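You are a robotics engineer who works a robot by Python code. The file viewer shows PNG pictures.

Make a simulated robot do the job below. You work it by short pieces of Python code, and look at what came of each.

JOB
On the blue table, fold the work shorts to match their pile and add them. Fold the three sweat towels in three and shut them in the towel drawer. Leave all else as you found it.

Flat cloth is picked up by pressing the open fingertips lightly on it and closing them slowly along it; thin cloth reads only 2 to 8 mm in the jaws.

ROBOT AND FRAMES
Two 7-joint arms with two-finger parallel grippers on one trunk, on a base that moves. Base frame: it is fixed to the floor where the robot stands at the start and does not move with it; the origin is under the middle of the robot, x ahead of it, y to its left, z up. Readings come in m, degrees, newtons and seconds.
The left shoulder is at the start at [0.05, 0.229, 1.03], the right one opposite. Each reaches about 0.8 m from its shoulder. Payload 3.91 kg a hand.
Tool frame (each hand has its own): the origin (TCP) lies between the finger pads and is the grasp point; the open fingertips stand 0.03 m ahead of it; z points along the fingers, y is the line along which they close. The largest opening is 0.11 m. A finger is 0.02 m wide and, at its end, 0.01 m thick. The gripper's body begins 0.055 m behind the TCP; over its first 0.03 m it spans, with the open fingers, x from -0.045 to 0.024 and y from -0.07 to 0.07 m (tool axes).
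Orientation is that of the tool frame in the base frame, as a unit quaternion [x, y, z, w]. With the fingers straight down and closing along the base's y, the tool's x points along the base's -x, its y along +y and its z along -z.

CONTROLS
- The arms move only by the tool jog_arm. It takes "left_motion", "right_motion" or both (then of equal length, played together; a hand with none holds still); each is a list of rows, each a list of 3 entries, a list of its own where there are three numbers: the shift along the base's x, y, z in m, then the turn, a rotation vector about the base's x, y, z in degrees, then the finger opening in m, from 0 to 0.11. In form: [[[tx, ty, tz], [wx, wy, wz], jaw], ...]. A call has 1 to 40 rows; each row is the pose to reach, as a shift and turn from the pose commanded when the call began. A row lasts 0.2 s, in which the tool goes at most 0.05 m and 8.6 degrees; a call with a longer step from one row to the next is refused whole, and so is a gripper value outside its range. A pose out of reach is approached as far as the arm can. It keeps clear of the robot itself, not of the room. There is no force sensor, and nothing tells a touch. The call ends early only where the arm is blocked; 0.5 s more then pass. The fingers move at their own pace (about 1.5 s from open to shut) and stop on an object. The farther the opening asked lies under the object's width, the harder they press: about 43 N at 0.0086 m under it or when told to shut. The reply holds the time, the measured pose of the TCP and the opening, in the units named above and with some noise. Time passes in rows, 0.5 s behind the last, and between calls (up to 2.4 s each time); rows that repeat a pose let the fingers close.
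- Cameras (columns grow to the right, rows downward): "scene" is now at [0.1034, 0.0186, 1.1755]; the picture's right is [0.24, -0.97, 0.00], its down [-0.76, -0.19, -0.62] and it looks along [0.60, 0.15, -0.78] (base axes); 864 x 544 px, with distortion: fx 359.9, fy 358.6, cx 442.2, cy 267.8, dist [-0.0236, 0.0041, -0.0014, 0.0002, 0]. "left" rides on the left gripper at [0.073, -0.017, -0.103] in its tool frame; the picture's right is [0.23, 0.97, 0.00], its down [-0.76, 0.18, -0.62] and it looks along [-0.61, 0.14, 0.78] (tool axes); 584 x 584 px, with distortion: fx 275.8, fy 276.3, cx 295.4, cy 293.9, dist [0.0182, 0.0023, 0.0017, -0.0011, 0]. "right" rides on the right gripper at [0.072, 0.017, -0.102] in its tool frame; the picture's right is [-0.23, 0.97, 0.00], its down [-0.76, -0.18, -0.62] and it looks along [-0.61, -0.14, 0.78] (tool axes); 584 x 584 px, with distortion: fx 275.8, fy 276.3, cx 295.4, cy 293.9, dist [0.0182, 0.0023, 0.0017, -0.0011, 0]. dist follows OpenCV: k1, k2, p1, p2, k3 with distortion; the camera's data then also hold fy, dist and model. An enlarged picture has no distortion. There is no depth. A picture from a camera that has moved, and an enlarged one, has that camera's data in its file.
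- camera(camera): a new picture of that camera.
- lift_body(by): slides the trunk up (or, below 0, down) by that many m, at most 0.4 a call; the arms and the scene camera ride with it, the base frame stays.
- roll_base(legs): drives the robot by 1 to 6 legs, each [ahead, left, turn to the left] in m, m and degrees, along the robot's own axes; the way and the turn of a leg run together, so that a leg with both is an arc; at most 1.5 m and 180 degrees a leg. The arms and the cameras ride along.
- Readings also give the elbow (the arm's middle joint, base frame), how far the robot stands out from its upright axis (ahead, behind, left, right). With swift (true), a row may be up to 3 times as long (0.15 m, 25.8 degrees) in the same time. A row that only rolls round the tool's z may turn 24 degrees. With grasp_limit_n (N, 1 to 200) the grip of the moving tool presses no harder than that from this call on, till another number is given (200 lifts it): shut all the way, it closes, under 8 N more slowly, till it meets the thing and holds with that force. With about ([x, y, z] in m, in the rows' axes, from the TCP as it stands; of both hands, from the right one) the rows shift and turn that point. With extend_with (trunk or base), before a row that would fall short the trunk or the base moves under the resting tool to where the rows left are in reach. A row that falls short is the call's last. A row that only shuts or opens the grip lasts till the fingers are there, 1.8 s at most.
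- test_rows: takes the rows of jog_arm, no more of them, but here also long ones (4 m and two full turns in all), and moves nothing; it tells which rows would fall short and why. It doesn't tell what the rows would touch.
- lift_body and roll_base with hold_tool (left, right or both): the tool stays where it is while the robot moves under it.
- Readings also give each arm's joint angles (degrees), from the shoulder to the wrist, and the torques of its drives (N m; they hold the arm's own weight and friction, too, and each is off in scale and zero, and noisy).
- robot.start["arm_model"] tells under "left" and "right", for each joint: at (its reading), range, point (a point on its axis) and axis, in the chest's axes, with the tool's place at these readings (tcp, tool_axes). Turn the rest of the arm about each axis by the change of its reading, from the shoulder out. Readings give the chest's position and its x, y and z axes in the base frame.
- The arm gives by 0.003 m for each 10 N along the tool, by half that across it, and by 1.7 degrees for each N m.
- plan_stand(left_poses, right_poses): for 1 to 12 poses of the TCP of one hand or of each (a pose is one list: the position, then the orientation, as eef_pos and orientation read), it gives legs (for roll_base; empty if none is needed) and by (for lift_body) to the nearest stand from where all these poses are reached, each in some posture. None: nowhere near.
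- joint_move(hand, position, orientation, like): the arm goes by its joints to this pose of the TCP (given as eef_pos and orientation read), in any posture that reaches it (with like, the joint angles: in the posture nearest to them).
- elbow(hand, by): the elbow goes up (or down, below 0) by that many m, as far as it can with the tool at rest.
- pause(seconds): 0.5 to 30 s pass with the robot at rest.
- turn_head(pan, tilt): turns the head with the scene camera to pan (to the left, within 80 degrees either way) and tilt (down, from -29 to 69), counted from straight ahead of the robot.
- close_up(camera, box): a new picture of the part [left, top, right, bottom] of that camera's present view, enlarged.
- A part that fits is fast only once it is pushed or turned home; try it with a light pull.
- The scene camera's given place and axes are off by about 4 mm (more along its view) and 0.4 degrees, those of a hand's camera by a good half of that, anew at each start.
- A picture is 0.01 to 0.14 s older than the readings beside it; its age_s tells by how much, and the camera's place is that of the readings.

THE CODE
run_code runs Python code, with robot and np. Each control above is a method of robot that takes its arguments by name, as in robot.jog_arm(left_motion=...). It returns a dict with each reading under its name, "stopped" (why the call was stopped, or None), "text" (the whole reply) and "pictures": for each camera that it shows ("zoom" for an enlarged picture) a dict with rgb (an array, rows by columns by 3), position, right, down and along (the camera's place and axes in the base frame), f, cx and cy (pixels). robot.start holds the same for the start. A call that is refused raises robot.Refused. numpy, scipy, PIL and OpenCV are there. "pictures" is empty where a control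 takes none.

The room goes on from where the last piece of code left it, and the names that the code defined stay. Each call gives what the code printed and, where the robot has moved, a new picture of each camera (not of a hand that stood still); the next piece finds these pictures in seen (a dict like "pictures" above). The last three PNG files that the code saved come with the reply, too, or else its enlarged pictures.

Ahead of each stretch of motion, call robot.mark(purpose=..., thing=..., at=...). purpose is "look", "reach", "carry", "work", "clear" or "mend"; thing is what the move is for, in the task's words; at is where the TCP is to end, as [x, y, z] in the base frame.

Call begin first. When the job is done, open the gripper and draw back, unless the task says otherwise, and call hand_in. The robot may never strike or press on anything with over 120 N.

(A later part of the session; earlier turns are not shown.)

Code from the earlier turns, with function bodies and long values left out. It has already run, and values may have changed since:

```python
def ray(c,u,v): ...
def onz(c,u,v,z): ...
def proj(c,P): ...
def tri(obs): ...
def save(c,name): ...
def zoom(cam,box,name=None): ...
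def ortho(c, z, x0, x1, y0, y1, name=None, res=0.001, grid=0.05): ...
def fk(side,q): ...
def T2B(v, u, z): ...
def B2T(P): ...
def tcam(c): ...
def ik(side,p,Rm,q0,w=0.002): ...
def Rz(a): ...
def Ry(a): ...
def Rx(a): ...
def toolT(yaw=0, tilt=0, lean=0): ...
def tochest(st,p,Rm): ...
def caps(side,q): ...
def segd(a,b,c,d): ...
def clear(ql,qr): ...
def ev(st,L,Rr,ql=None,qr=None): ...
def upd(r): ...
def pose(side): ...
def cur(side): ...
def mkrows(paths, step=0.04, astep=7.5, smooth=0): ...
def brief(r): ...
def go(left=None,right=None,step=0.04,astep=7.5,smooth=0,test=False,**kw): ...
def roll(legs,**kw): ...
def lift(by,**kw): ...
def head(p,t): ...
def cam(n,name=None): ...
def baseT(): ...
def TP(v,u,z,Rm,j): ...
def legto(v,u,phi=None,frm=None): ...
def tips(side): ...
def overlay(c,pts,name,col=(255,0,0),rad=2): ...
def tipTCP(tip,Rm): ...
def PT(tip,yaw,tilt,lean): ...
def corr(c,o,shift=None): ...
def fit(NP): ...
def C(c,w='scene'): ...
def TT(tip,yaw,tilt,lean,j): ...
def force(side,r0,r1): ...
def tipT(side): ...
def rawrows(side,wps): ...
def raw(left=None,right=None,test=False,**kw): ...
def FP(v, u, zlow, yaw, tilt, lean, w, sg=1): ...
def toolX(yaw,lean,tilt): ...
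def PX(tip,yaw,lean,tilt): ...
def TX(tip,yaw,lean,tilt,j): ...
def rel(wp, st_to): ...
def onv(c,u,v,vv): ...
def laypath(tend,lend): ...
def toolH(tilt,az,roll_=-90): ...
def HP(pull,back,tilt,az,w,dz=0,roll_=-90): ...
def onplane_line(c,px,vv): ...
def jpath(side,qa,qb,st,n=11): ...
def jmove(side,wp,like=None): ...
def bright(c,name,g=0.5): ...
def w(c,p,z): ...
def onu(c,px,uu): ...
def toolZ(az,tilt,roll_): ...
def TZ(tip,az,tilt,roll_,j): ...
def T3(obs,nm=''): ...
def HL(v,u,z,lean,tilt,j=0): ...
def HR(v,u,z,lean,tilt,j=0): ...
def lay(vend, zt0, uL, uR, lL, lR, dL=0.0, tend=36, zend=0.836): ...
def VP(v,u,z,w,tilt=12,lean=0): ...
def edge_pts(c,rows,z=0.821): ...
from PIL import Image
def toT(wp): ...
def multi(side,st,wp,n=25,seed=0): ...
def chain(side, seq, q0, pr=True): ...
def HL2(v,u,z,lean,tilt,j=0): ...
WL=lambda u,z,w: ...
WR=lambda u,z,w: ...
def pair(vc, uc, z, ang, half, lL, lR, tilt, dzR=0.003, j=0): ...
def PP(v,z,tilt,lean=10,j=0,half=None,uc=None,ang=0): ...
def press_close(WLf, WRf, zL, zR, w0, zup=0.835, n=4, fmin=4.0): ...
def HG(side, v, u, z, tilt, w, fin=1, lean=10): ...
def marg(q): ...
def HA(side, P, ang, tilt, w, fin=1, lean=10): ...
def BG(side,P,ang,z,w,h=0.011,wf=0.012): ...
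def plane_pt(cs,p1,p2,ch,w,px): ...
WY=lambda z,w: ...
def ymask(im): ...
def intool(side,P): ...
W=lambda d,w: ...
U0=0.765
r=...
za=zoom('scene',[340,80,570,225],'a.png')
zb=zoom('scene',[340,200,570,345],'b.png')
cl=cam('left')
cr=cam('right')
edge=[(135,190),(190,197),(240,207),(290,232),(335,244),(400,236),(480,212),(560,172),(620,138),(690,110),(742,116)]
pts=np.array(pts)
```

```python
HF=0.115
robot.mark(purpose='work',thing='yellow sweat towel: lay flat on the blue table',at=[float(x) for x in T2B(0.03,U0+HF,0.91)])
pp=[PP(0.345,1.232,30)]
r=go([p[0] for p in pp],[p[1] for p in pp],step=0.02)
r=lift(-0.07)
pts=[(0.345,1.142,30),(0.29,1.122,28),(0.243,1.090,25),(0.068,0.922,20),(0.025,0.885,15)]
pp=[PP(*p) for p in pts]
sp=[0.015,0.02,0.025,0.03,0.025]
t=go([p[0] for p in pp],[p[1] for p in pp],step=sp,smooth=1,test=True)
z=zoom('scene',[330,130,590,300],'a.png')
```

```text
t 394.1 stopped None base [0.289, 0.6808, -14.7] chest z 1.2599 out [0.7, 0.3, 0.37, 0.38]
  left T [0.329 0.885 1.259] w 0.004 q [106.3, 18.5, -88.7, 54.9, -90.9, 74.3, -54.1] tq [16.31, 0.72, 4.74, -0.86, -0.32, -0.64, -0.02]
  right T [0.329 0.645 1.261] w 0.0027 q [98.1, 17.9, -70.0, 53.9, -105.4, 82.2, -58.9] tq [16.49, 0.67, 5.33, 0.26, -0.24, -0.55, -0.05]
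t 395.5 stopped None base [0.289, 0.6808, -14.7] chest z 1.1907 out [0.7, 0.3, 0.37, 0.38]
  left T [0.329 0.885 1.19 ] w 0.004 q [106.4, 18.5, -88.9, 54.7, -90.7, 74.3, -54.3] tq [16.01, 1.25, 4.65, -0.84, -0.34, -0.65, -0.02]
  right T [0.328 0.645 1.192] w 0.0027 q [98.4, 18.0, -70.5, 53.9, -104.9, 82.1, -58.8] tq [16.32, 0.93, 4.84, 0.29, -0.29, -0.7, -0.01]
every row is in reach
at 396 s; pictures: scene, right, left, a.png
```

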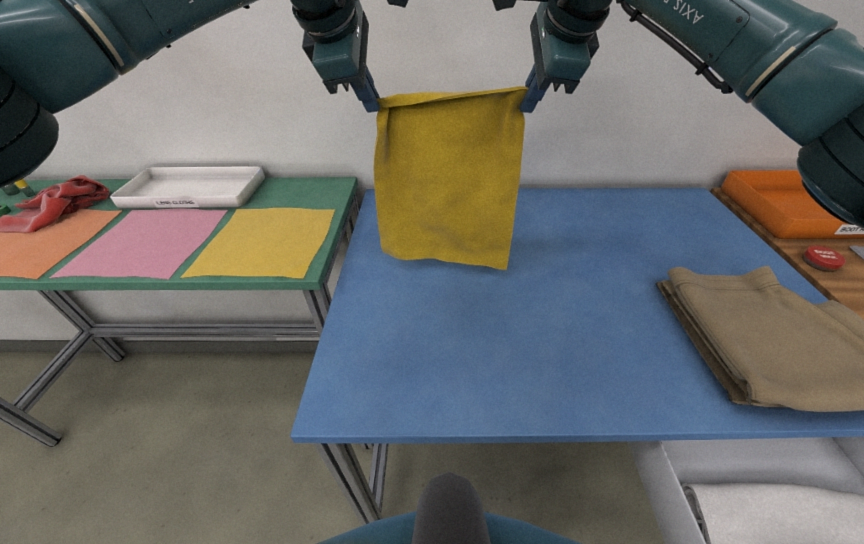

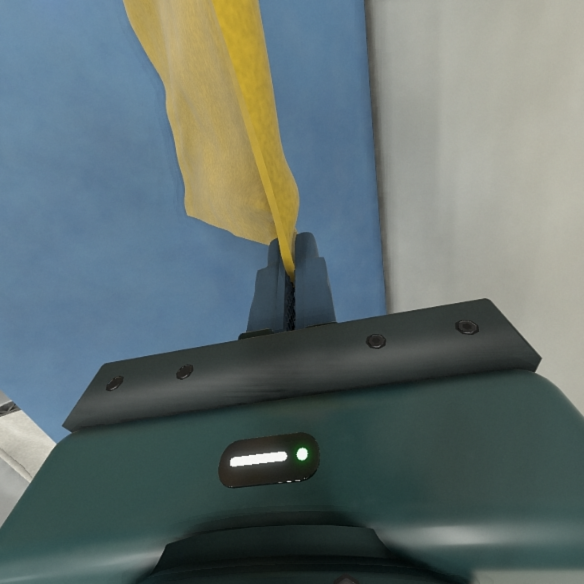

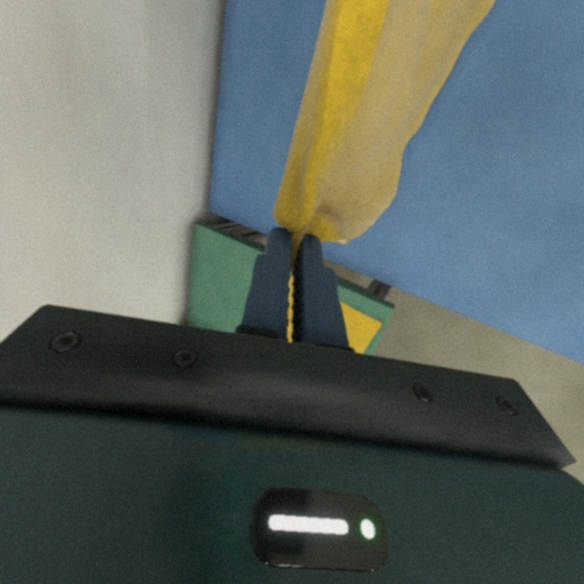

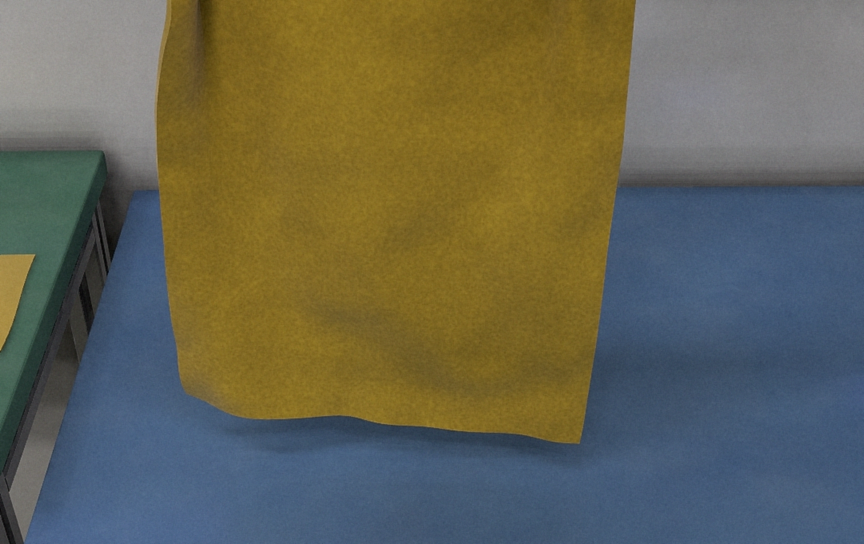

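```python
r=go([p[0] for p in pp],[p[1] for p in pp],step=sp,smooth=1)
c=cam('scene');ortho(tcam(C(c)),0.821,-0.05,0.40,0.52,1.02,'c.png',res=0.0006)
```

```text
t 401.8 stopped None base [0.2891, 0.6808, -14.7] chest z 1.1902 out [0.41, 0.3, 0.5, 0.52]
  left T [0.017 0.885 0.913] w 0.004 q [85.3, 44.6, -106.8, 130.4, -121.8, 67.5, 2.4] tq [10.43, 1.28, 4.93, 0.97, -0.04, -0.14, -0.01]
  right T [0.017 0.645 0.915] w 0.0027 q [64.4, 50.5, -83.4, 130.9, -123.9, 77.6, -11.1] tq [8.69, 2.08, 5.08, 1.4, -0.21, -0.22, 0.06]
at 402 s; pictures: scene, right, left, c.png
```

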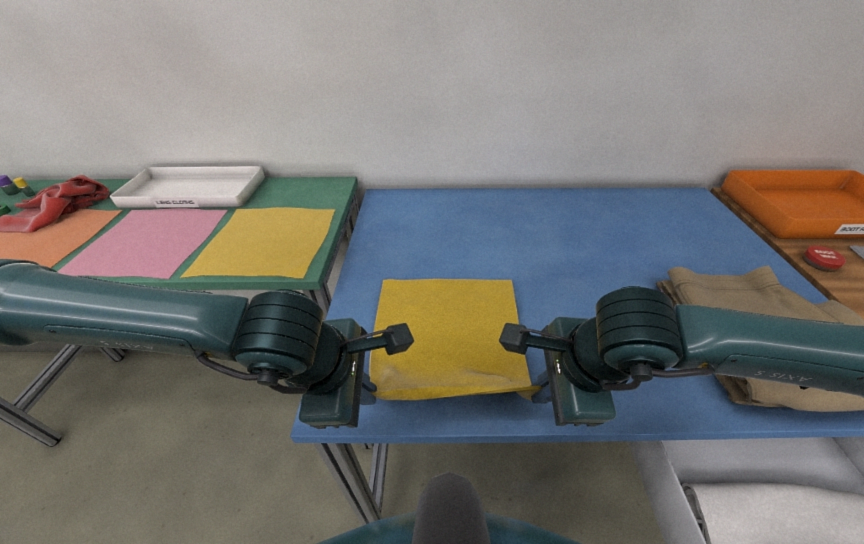

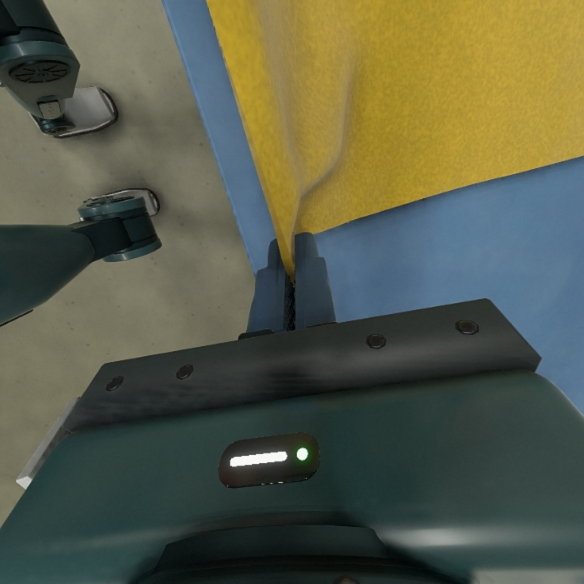

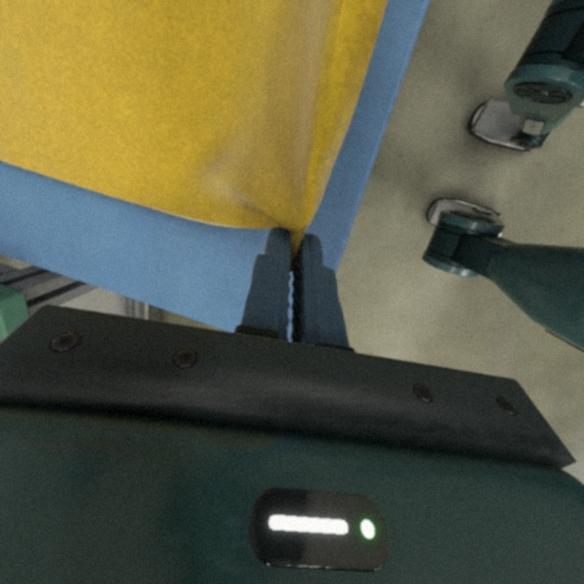

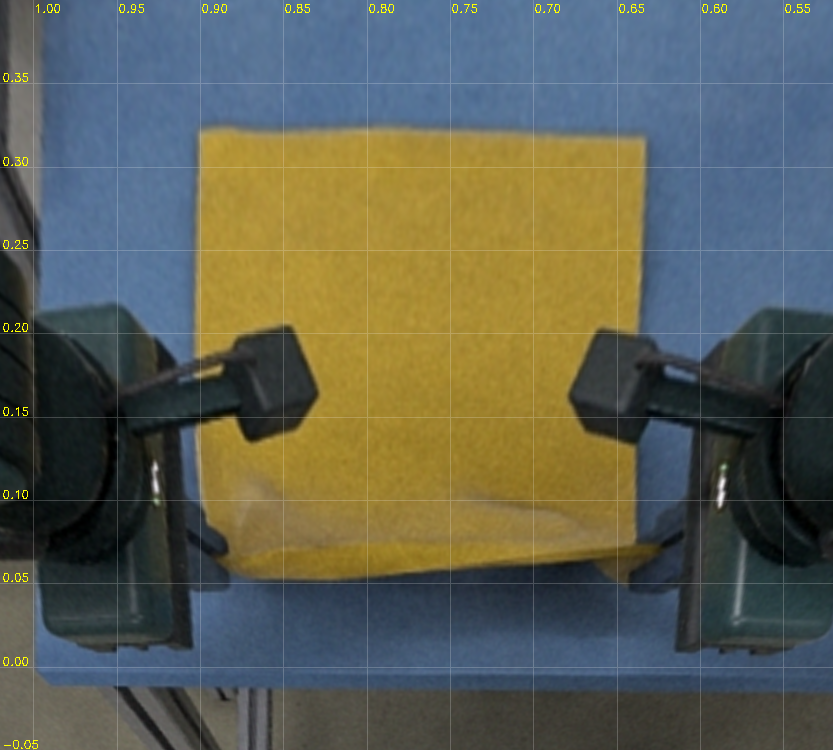

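```python
robot.mark(purpose='work',thing='yellow sweat towel: fold the near third over',at=[float(x) for x in T2B(0.153,0.884,0.865)])
r=roll([[0.035,0,0]]);print(baseT(),tipT('left'),tipT('right'))
pts=[(0.088,0.895,8),(0.122,0.882,-2),(0.146,0.857,-10),(0.154,0.834,-15)]
pp=[PP(*p,uc=0.769) for p in pts]
r=go([p[0] for p in pp],[p[1] for p in pp],step=0.016,smooth=1)
c=cam('scene');ortho(tcam(C(c)),0.825,0.0,0.40,0.52,1.02,'c.png',res=0.0006)
```

```text
t 403.1 stopped None base [0.321, 0.6706, -15.0] chest z 1.1902 out [0.41, 0.3, 0.5, 0.52]
  left T [0.053 0.885 0.912] w 0.004 q [85.3, 44.5, -106.7, 130.3, -121.8, 67.4, 2.3] tq [10.05, 0.83, 5.05, 1.01, 0.0, -0.12, -0.02]
  right T [0.053 0.644 0.915] w 0.0027 q [64.5, 50.4, -83.3, 130.8, -123.4, 77.7, -11.1] tq [8.75, 1.74, 5.48, 0.73, -0.03, -0.17, -0.06]
[-0.311  0.779 -1.   ] [0.061 0.88  0.884] [0.06  0.65  0.887]
t 405.9 stopped None base [0.3212, 0.6706, -15.0] chest z 1.1902 out [0.58, 0.3, 0.43, 0.43]
  left T [0.162 0.89  0.863] w 0.004 q [79.0, 29.1, -100.1, 78.7, -78.2, 74.7, -41.3] tq [14.11, 1.36, 5.6, -0.04, 0.35, 0.18, 0.01]
  right T [0.161 0.649 0.866] w 0.0027 q [67.1, 29.6, -80.4, 78.1, -91.2, 86.7, -43.2] tq [13.86, 0.97, 5.88, 0.87, 0.28, 0.09, 0.01]
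at 406 s; pictures: scene, right, left, c.png
```

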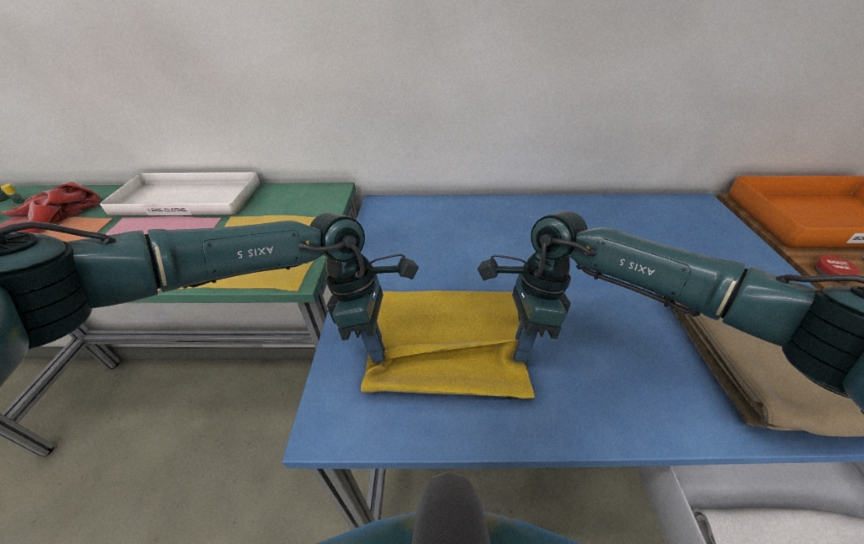

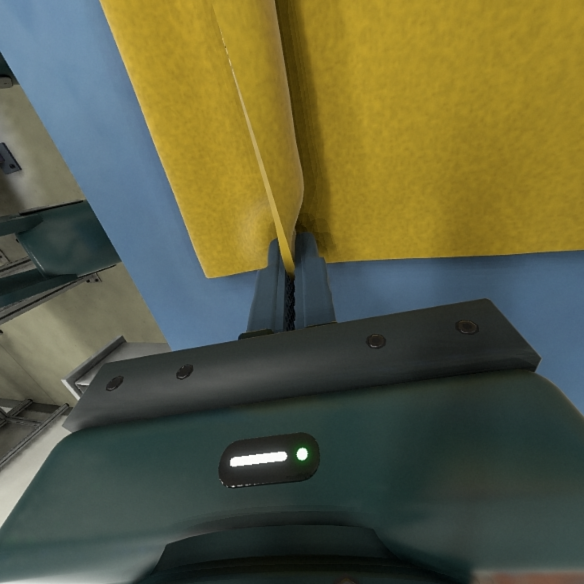

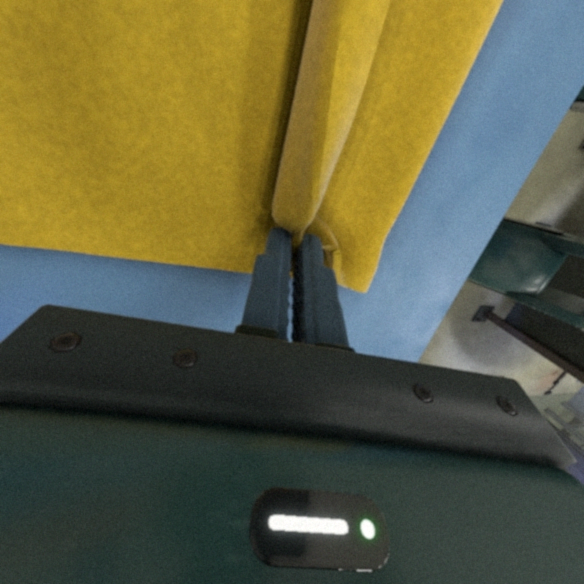

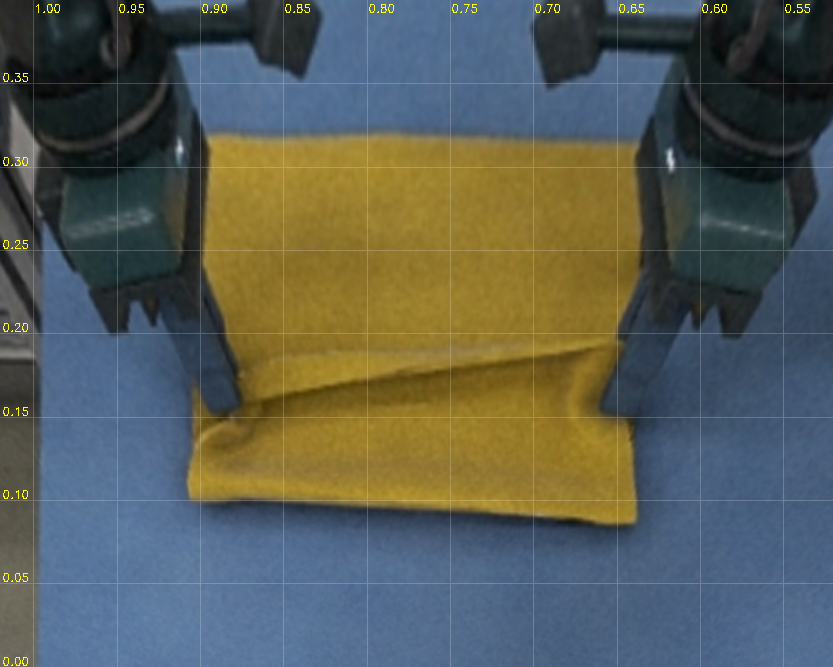

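```python
r=go(left=[HL(0.135,0.884,0.858,10,-10),HL(0.118,0.884,0.856,10,-10),HL(0.132,0.884,0.835,10,-15)],step=0.012,smooth=1)
c=cam('scene');ortho(tcam(C(c)),0.825,0.0,0.40,0.52,1.02,'c.png',res=0.0006)
z=zoom('left',[230,150,430,350],'a.png')
```

```text
t 407.8 stopped None base [0.3212, 0.6706, -15.0] chest z 1.1905 out [0.58, 0.3, 0.44, 0.43]
  left T [0.14  0.889 0.864] w 0.004 q [79.9, 31.6, -101.9, 85.2, -78.7, 72.6, -37.7] tq [13.12, 0.55, 5.61, 0.12, 0.3, 0.24, 0.04]
  right T [0.161 0.649 0.866] w 0.0027 q [67.1, 29.6, -80.5, 78.1, -91.2, 86.7, -43.2] tq [13.88, 1.01, 5.74, 0.88, 0.3, 0.06, -0.01]
at 408 s; pictures: scene, left, c.png, a.png
```

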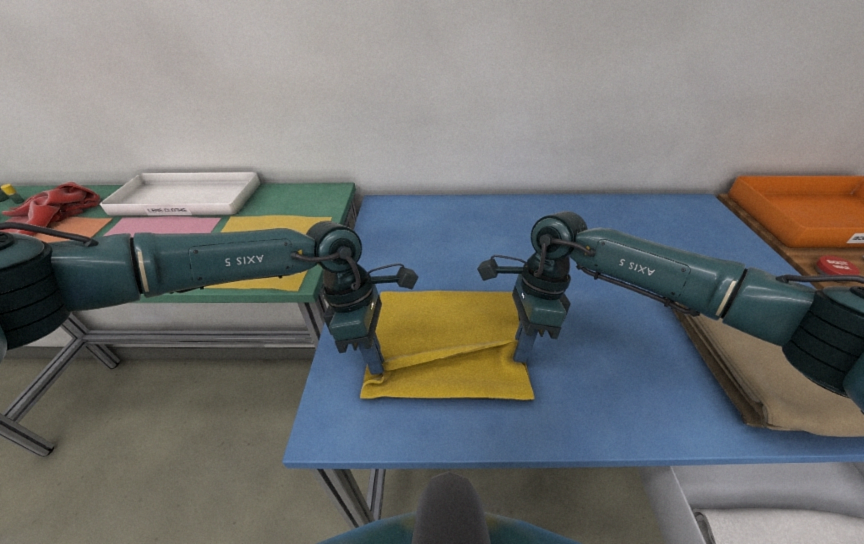

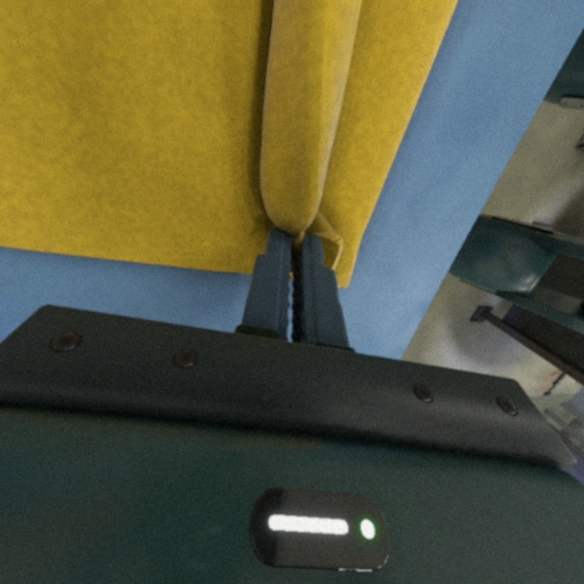

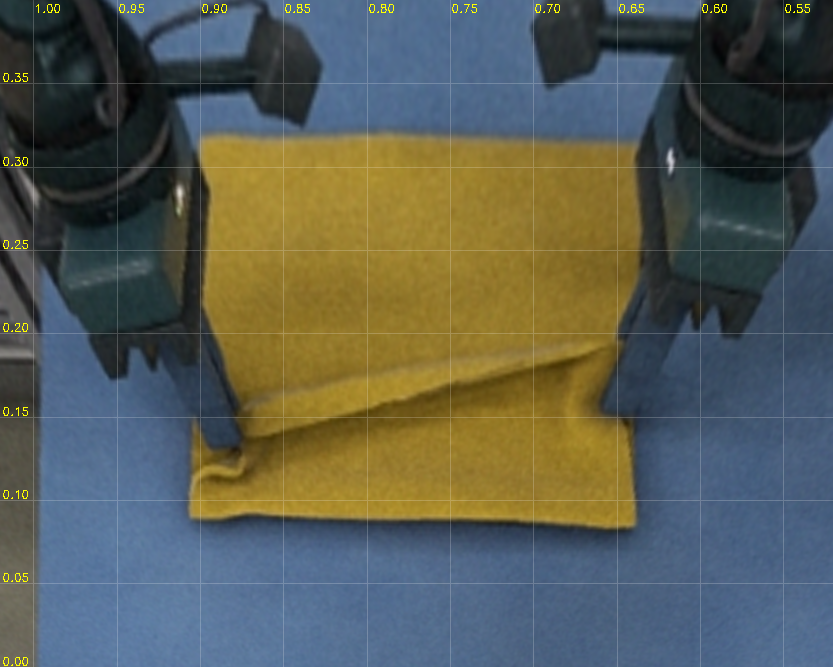

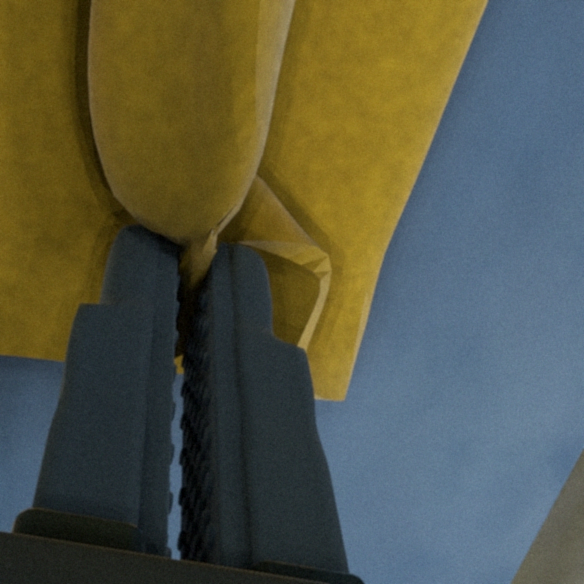

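```python
ptsR=[(0.153,0.838,-12,0.012),(0.154,0.838,-8,0.022),(0.158,0.838,-4,0.032),(0.168,0.838,0,0.034),(0.180,0.839,0,0.034),(0.190,0.845,0,0.034),(0.197,0.862,0,0.034),(0.21,0.885,0,0.034)]
ptsL=[(0.131,0.835,-12,0.012),(0.132,0.835,-8,0.022),(0.136,0.835,-4,0.032),(0.146,0.835,0,0.034),(0.160,0.836,0,0.034),(0.172,0.842,0,0.034),(0.178,0.86,0,0.034),(0.18,0.885,0,0.034)]
robot.mark(purpose='clear',thing='yellow sweat towel',at=[float(x) for x in T2B(0.197,0.884,0.915)])
r=raw([HG('left',v,0.884,z,t,w,-1) for v,z,t,w in ptsL],[HG('right',v,0.654,z,t,w,-1) for v,z,t,w in ptsR])
z=zoom('scene',[340,280,560,415],'a.png');z2=zoom('left',[240,130,460,350],'b.png')
ortho(tcam(C(z)),0.825,0.05,0.35,0.60,0.95,'c.png',res=0.0004,grid=0.02)
```

```text
t 409.8 stopped None base [0.3212, 0.6706, -15.0] chest z 1.1904 out [0.6, 0.3, 0.44, 0.43]
  left T [0.197 0.889 0.914] w 0.0338 q [85.7, 32.4, -99.9, 86.7, -87.0, 69.4, -35.9] tq [14.02, 0.05, 6.26, -0.26, 0.14, -0.23, -0.03]
  right T [0.228 0.649 0.915] w 0.0336 q [72.9, 28.5, -78.8, 76.5, -98.1, 82.2, -44.9] tq [14.11, 0.76, 6.22, 1.19, 0.02, -0.19, 0.03]
at 410 s; pictures: scene, right, left, a.png, b.png, c.png
```

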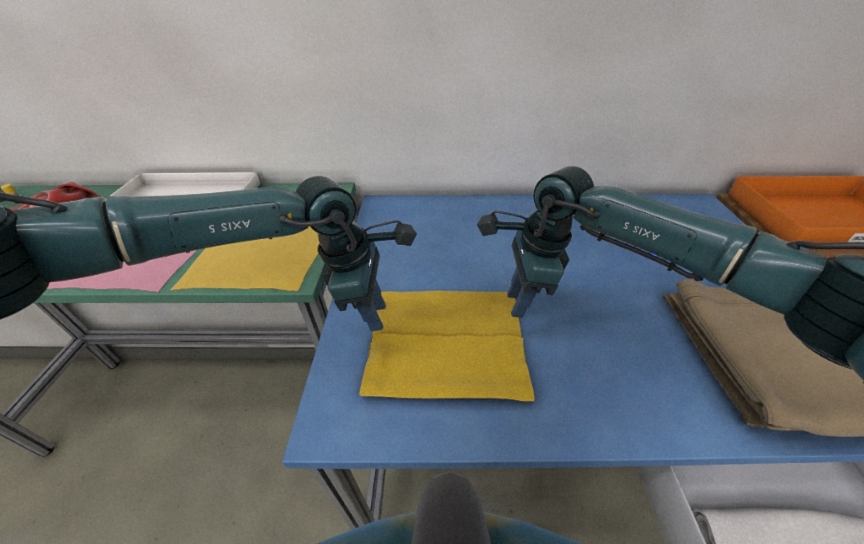

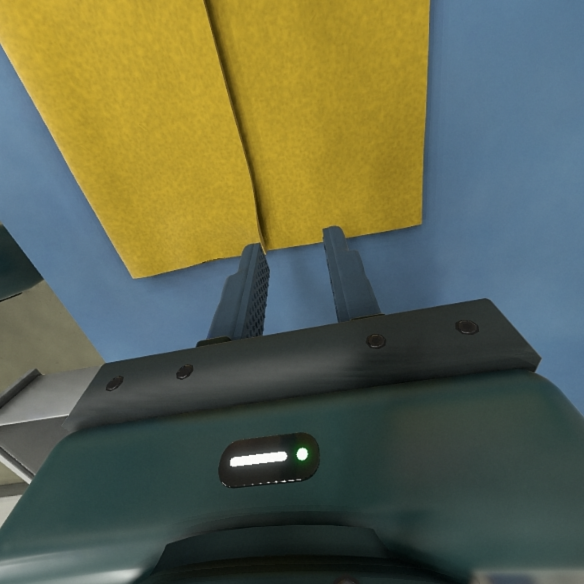

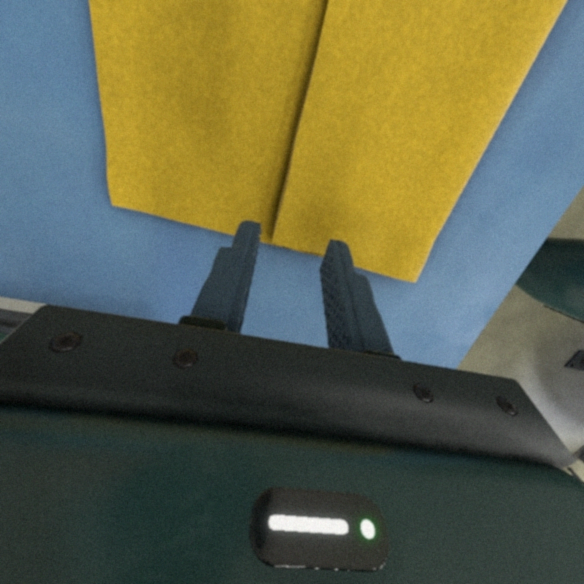

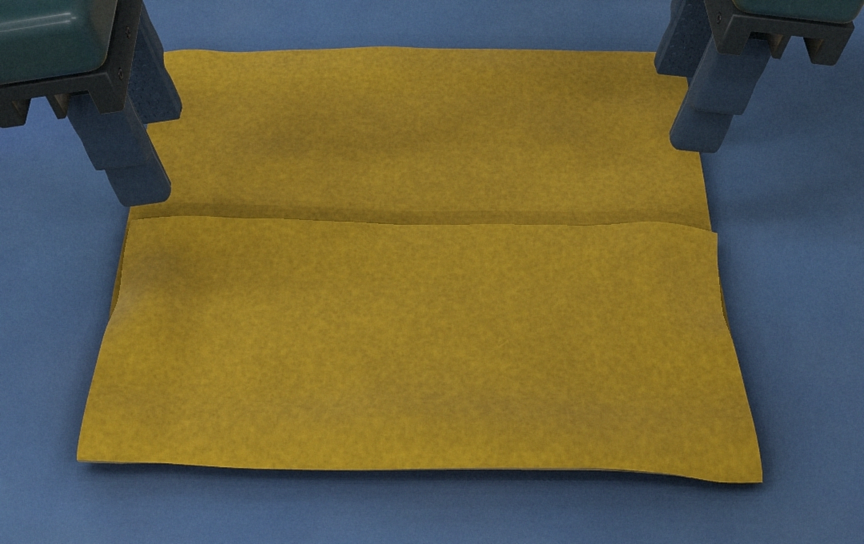

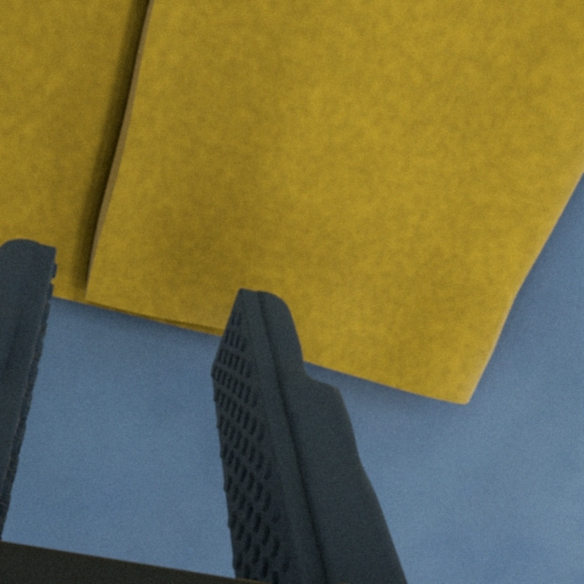

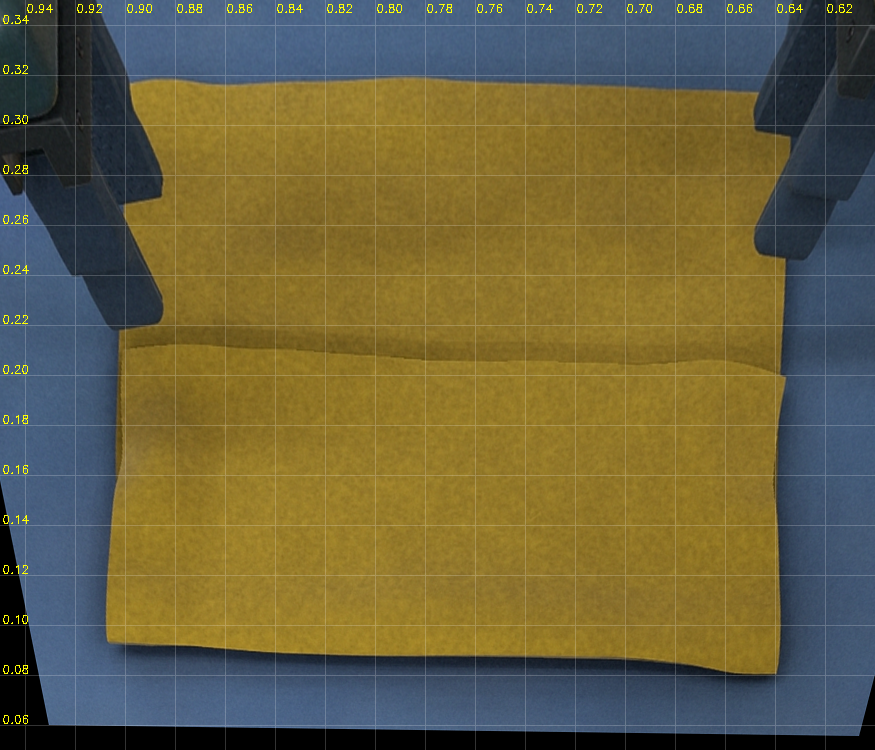

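```python
tl_=tcam(C(seen['left'],'left'));tr_=tcam(C(seen['right'],'right'))
cL=onz(tl_,111,206,0.821);cL2=onz(tl_,106,170,0.821);cR=onz(tr_,422,224,0.821);cR2=onz(tr_,423,195,0.821);print(cL,cL2,cR,cR2,onz(tl_,273,238,0.826),onz(tr_,266,252,0.826),onz(tl_,416,281,0.826),onz(tr_,133,277,0.826))
vL=(cL[0]+cL2[0])/2;vR=(cR[0]+cR2[0])/2;uL=cL[1]-0.014;uR=cR[1]+0.014
robot.mark(purpose='reach',thing='yellow sweat towel: far corners',at=[float(x) for x in T2B(vL-0.018,uL,0.85)])
WLf=lambda z,w:HL(vL-0.033+max(w,.004)/2,uL,z,10,0,w);WRf=lambda z,w:HR(vR-0.033+max(w,.004)/2,uR,z,10,0,w)
t=go([WLf(0.85,0.03),WLf(0.8175,0.03)],[WRf(0.85,0.03),WRf(0.821,0.03)],test=True)
```

```text
[0.318 0.903 0.821] [0.319 0.88  0.821] [0.318 0.633 0.821] [0.319 0.654 0.821] [0.207 0.899 0.826] [0.198 0.638 0.826] [0.089 0.909 0.826] [0.081 0.64  0.826]
every row is in reach
at 410 s; pictures: scene
```

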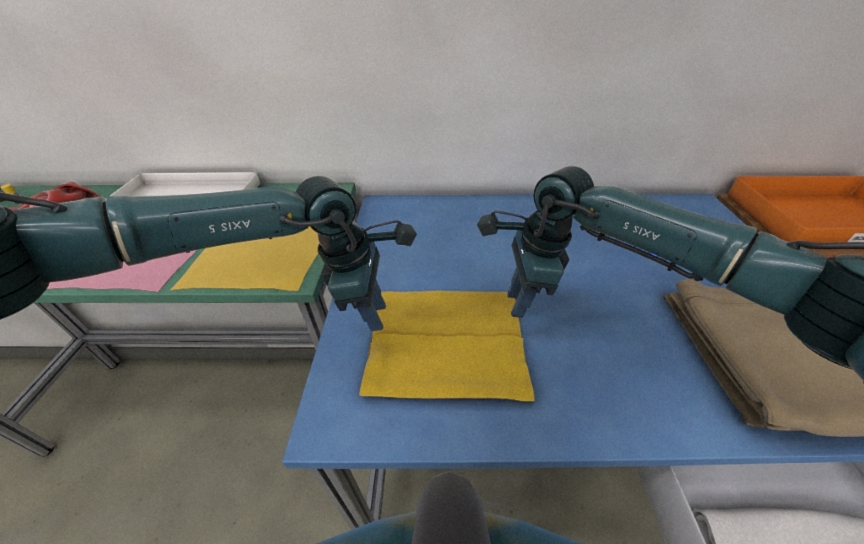

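```python
r=go([HL(0.27,uL,0.875,10,0,0.03),WLf(0.85,0.03)],[HR(0.275,uR,0.878,10,0,0.03),WRf(0.853,0.03)],step=0.03,smooth=1)
r=press_close(WLf,WRf,0.8175,0.821,0.030)
```

```text
t 411.2 stopped None base [0.3212, 0.6706, -15.0] chest z 1.1905 out [0.67, 0.3, 0.35, 0.36]
  left T [0.3   0.894 0.88 ] w 0.0302 q [80.0, 15.0, -96.4, 45.5, -81.6, 71.8, -60.5] tq [16.97, 0.63, 4.08, -0.14, 0.07, -0.25, 0.04]
  right T [0.3   0.642 0.883] w 0.03 q [73.7, 14.6, -78.6, 44.2, -97.1, 79.0, -63.5] tq [16.48, 0.48, 4.29, 0.87, 0.07, -0.25, 0.02]
t 412.2 stopped None base [0.3212, 0.6706, -15.0] chest z 1.191 out [0.67, 0.3, 0.34, 0.34]
  left T [0.301 0.894 0.851] w 0.0302 q [76.9, 12.9, -96.5, 40.9, -82.0, 69.5, -63.1] tq [11.89, 0.51, 2.12, 0.07, -0.08, -0.22, 0.03]
  right T [0.301 0.642 0.855] w 0.03 q [71.5, 12.5, -79.1, 39.5, -97.5, 76.1, -66.1] tq [12.35, 0.03, 2.5, 0.36, -0.01, -0.07, 0.02]
[-0.2  0.9  9.2] [ 0.6 -0.6  7.3] [0.301 0.889 0.822] [0.301 0.647 0.826]
t 413.7 stopped None base [0.3212, 0.6706, -15.0] chest z 1.1906 out [0.66, 0.3, 0.36, 0.36]
  left T [0.289 0.894 0.851] w 0.0084 q [77.2, 16.2, -97.1, 48.0, -83.0, 68.3, -59.3] tq [11.35, 1.45, 2.18, 0.05, 0.02, 0.43, 0.04]
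  right T [0.289 0.642 0.856] w 0.0038 q [70.7, 16.1, -79.3, 47.0, -97.8, 75.9, -62.4] tq [10.9, 1.06, 2.37, 0.15, -0.03, 0.37, 0.04]
at 414 s; pictures: scene, right, left
```

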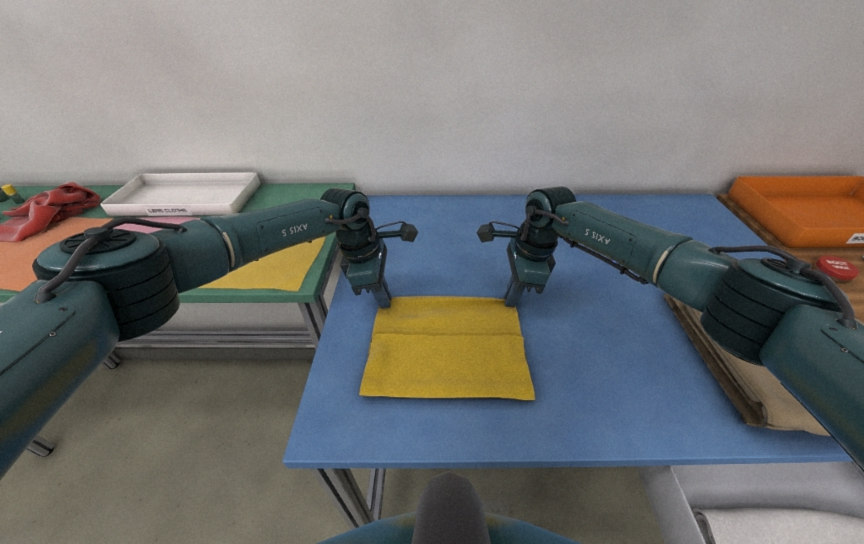

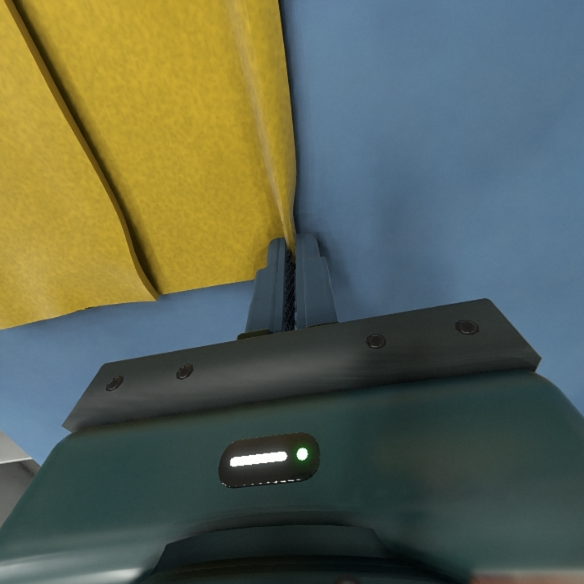

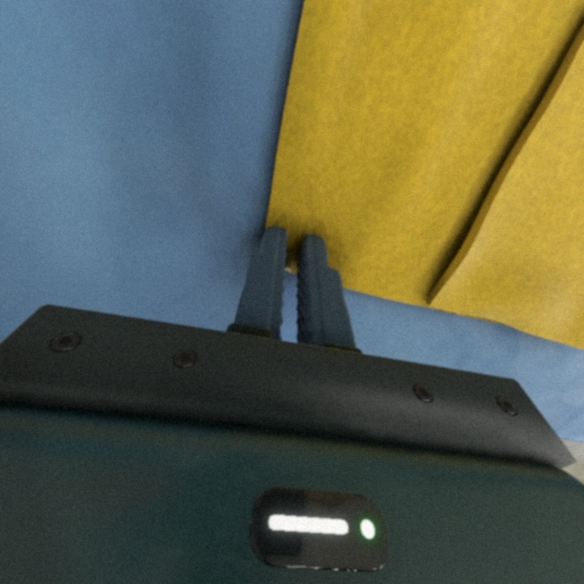

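```python
robot.mark(purpose='work',thing='yellow sweat towel: fold the far third over',at=[float(x) for x in T2B(0.12,0.893,0.87)])
pts=[(0.285,0.285,0.832,0),(0.275,0.274,0.855,3),(0.249,0.245,0.883,8),(0.213,0.205,0.897,14),(0.175,0.164,0.889,22),(0.148,0.136,0.865,29),(0.136,0.124,0.843,32)]
Lw=[HL(a,uL+0.005*i/6,z,10,t) for i,(a,b,z,t) in enumerate(pts)];Rw=[HR(b,uR+0.005*i/6,z+0.003,10,t) for i,(a,b,z,t) in enumerate(pts)]
r=go(Lw,Rw,step=0.017,smooth=1)
c=cam('scene');ortho(tcam(C(c)),0.83,0.0,0.30,0.54,1.0,'c.png',res=0.0005)
```

```text
t 417.3 stopped None base [0.3212, 0.6706, -15.0] chest z 1.1903 out [0.46, 0.3, 0.5, 0.51]
  left T [0.12  0.899 0.868] w 0.0027 q [78.4, 44.6, -111.3, 121.7, -148.7, 59.6, 6.0] tq [11.14, 2.01, 4.98, 1.14, -0.33, 0.05, -0.06]
  right T [0.108 0.647 0.871] w 0.0038 q [58.3, 48.3, -88.8, 123.8, -150.4, 67.0, -8.7] tq [9.8, 1.73, 5.62, 1.21, -0.46, -0.14, -0.09]
at 417 s; pictures: scene, right, left, c.png
```

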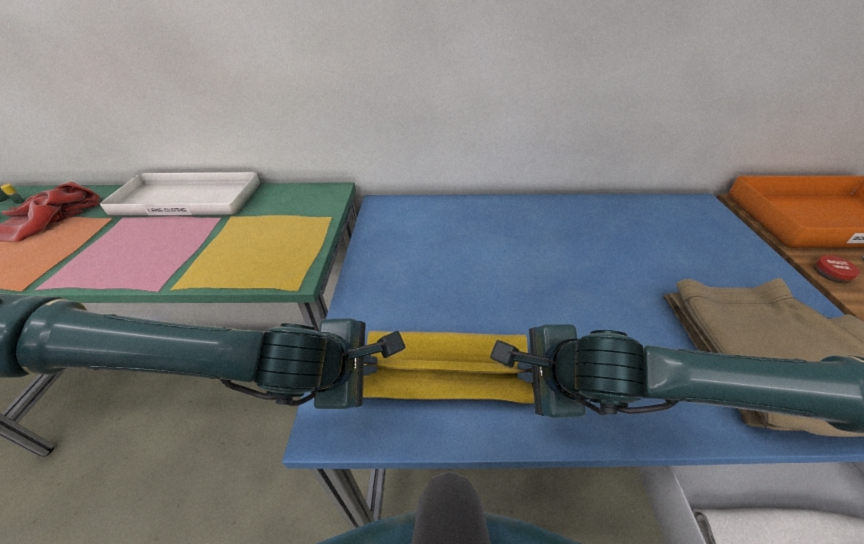

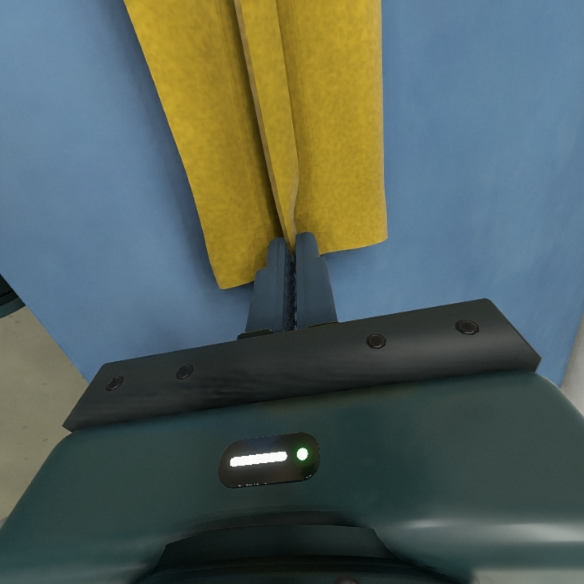

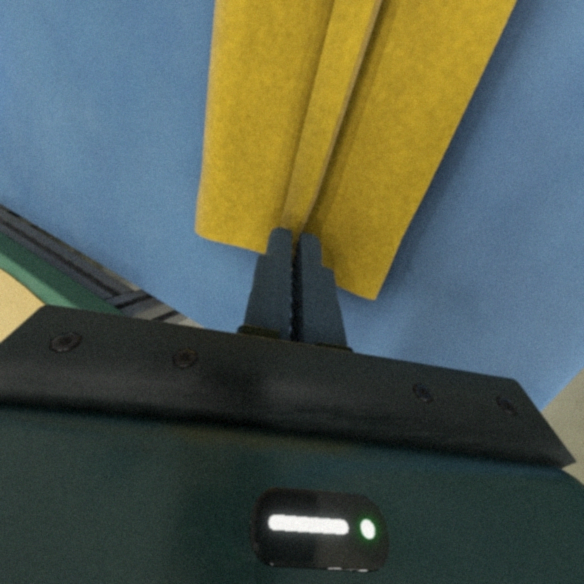

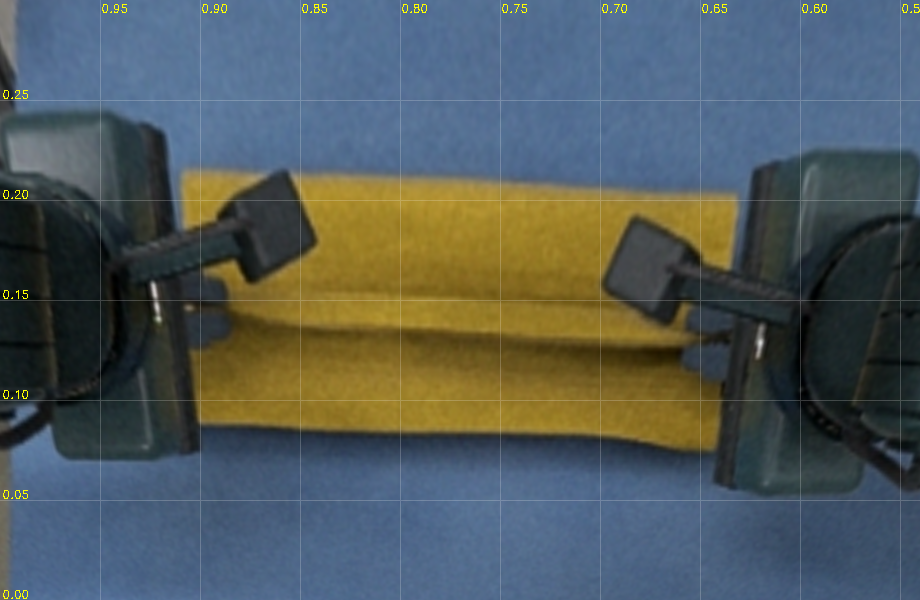

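```python
pts=[(-0.003,0.844,30,0.0),(-0.005,0.845,26,0.008),(-0.005,0.844,20,0.016),(-0.007,0.842,13,0.024),(-0.013,0.840,7,0.03),(-0.022,0.839,5,0.03),(-0.032,0.839,5,0.03),(-0.041,0.841,5,0.03),(-0.047,0.848,5,0.03),(-0.046,0.866,7,0.036),(-0.025,0.885,9,0.045),(-0.005,0.888,10,0.05)]
Lw=[HG('left',0.138+v,uL+0.005,z,t,w) for v,z,t,w in pts];Rw=[HG('right',0.126+v,uR+0.005,z+0.003,t,w) for v,z,t,w in pts]
robot.mark(purpose='clear',thing='yellow sweat towel',at=[float(x) for x in Lw[-1][0]])
r=raw(Lw,Rw)
z=zoom('scene',[340,300,560,425],'a.png')
cl=cam('left');cr=cam('right')
a=ortho(tcam(C(cl,'left')),0.828,0.05,0.23,0.77,0.95,res=0.0003,grid=0.02)
b=ortho(tcam(C(cr,'right')),0.828,0.05,0.23,0.59,0.77,res=0.0003,grid=0.02)
Image.fromarray(np.hstack([a,b])).save('b.png')
```

```text
t 420.2 stopped None base [0.3212, 0.6706, -15.0] chest z 1.19 out [0.46, 0.3, 0.5, 0.5]
  left T [0.104 0.899 0.912] w 0.05 q [89.1, 44.1, -107.3, 117.5, -106.8, 62.3, -12.3] tq [11.31, 1.08, 5.5, 0.9, -0.17, -0.38, 0.07]
  right T [0.092 0.647 0.916] w 0.0498 q [67.7, 46.6, -82.2, 119.7, -113.6, 77.2, -19.1] tq [10.56, 1.32, 6.0, 1.06, -0.2, -0.29, 0.0]
at 420 s; pictures: scene, right, left, a.png, b.png
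```

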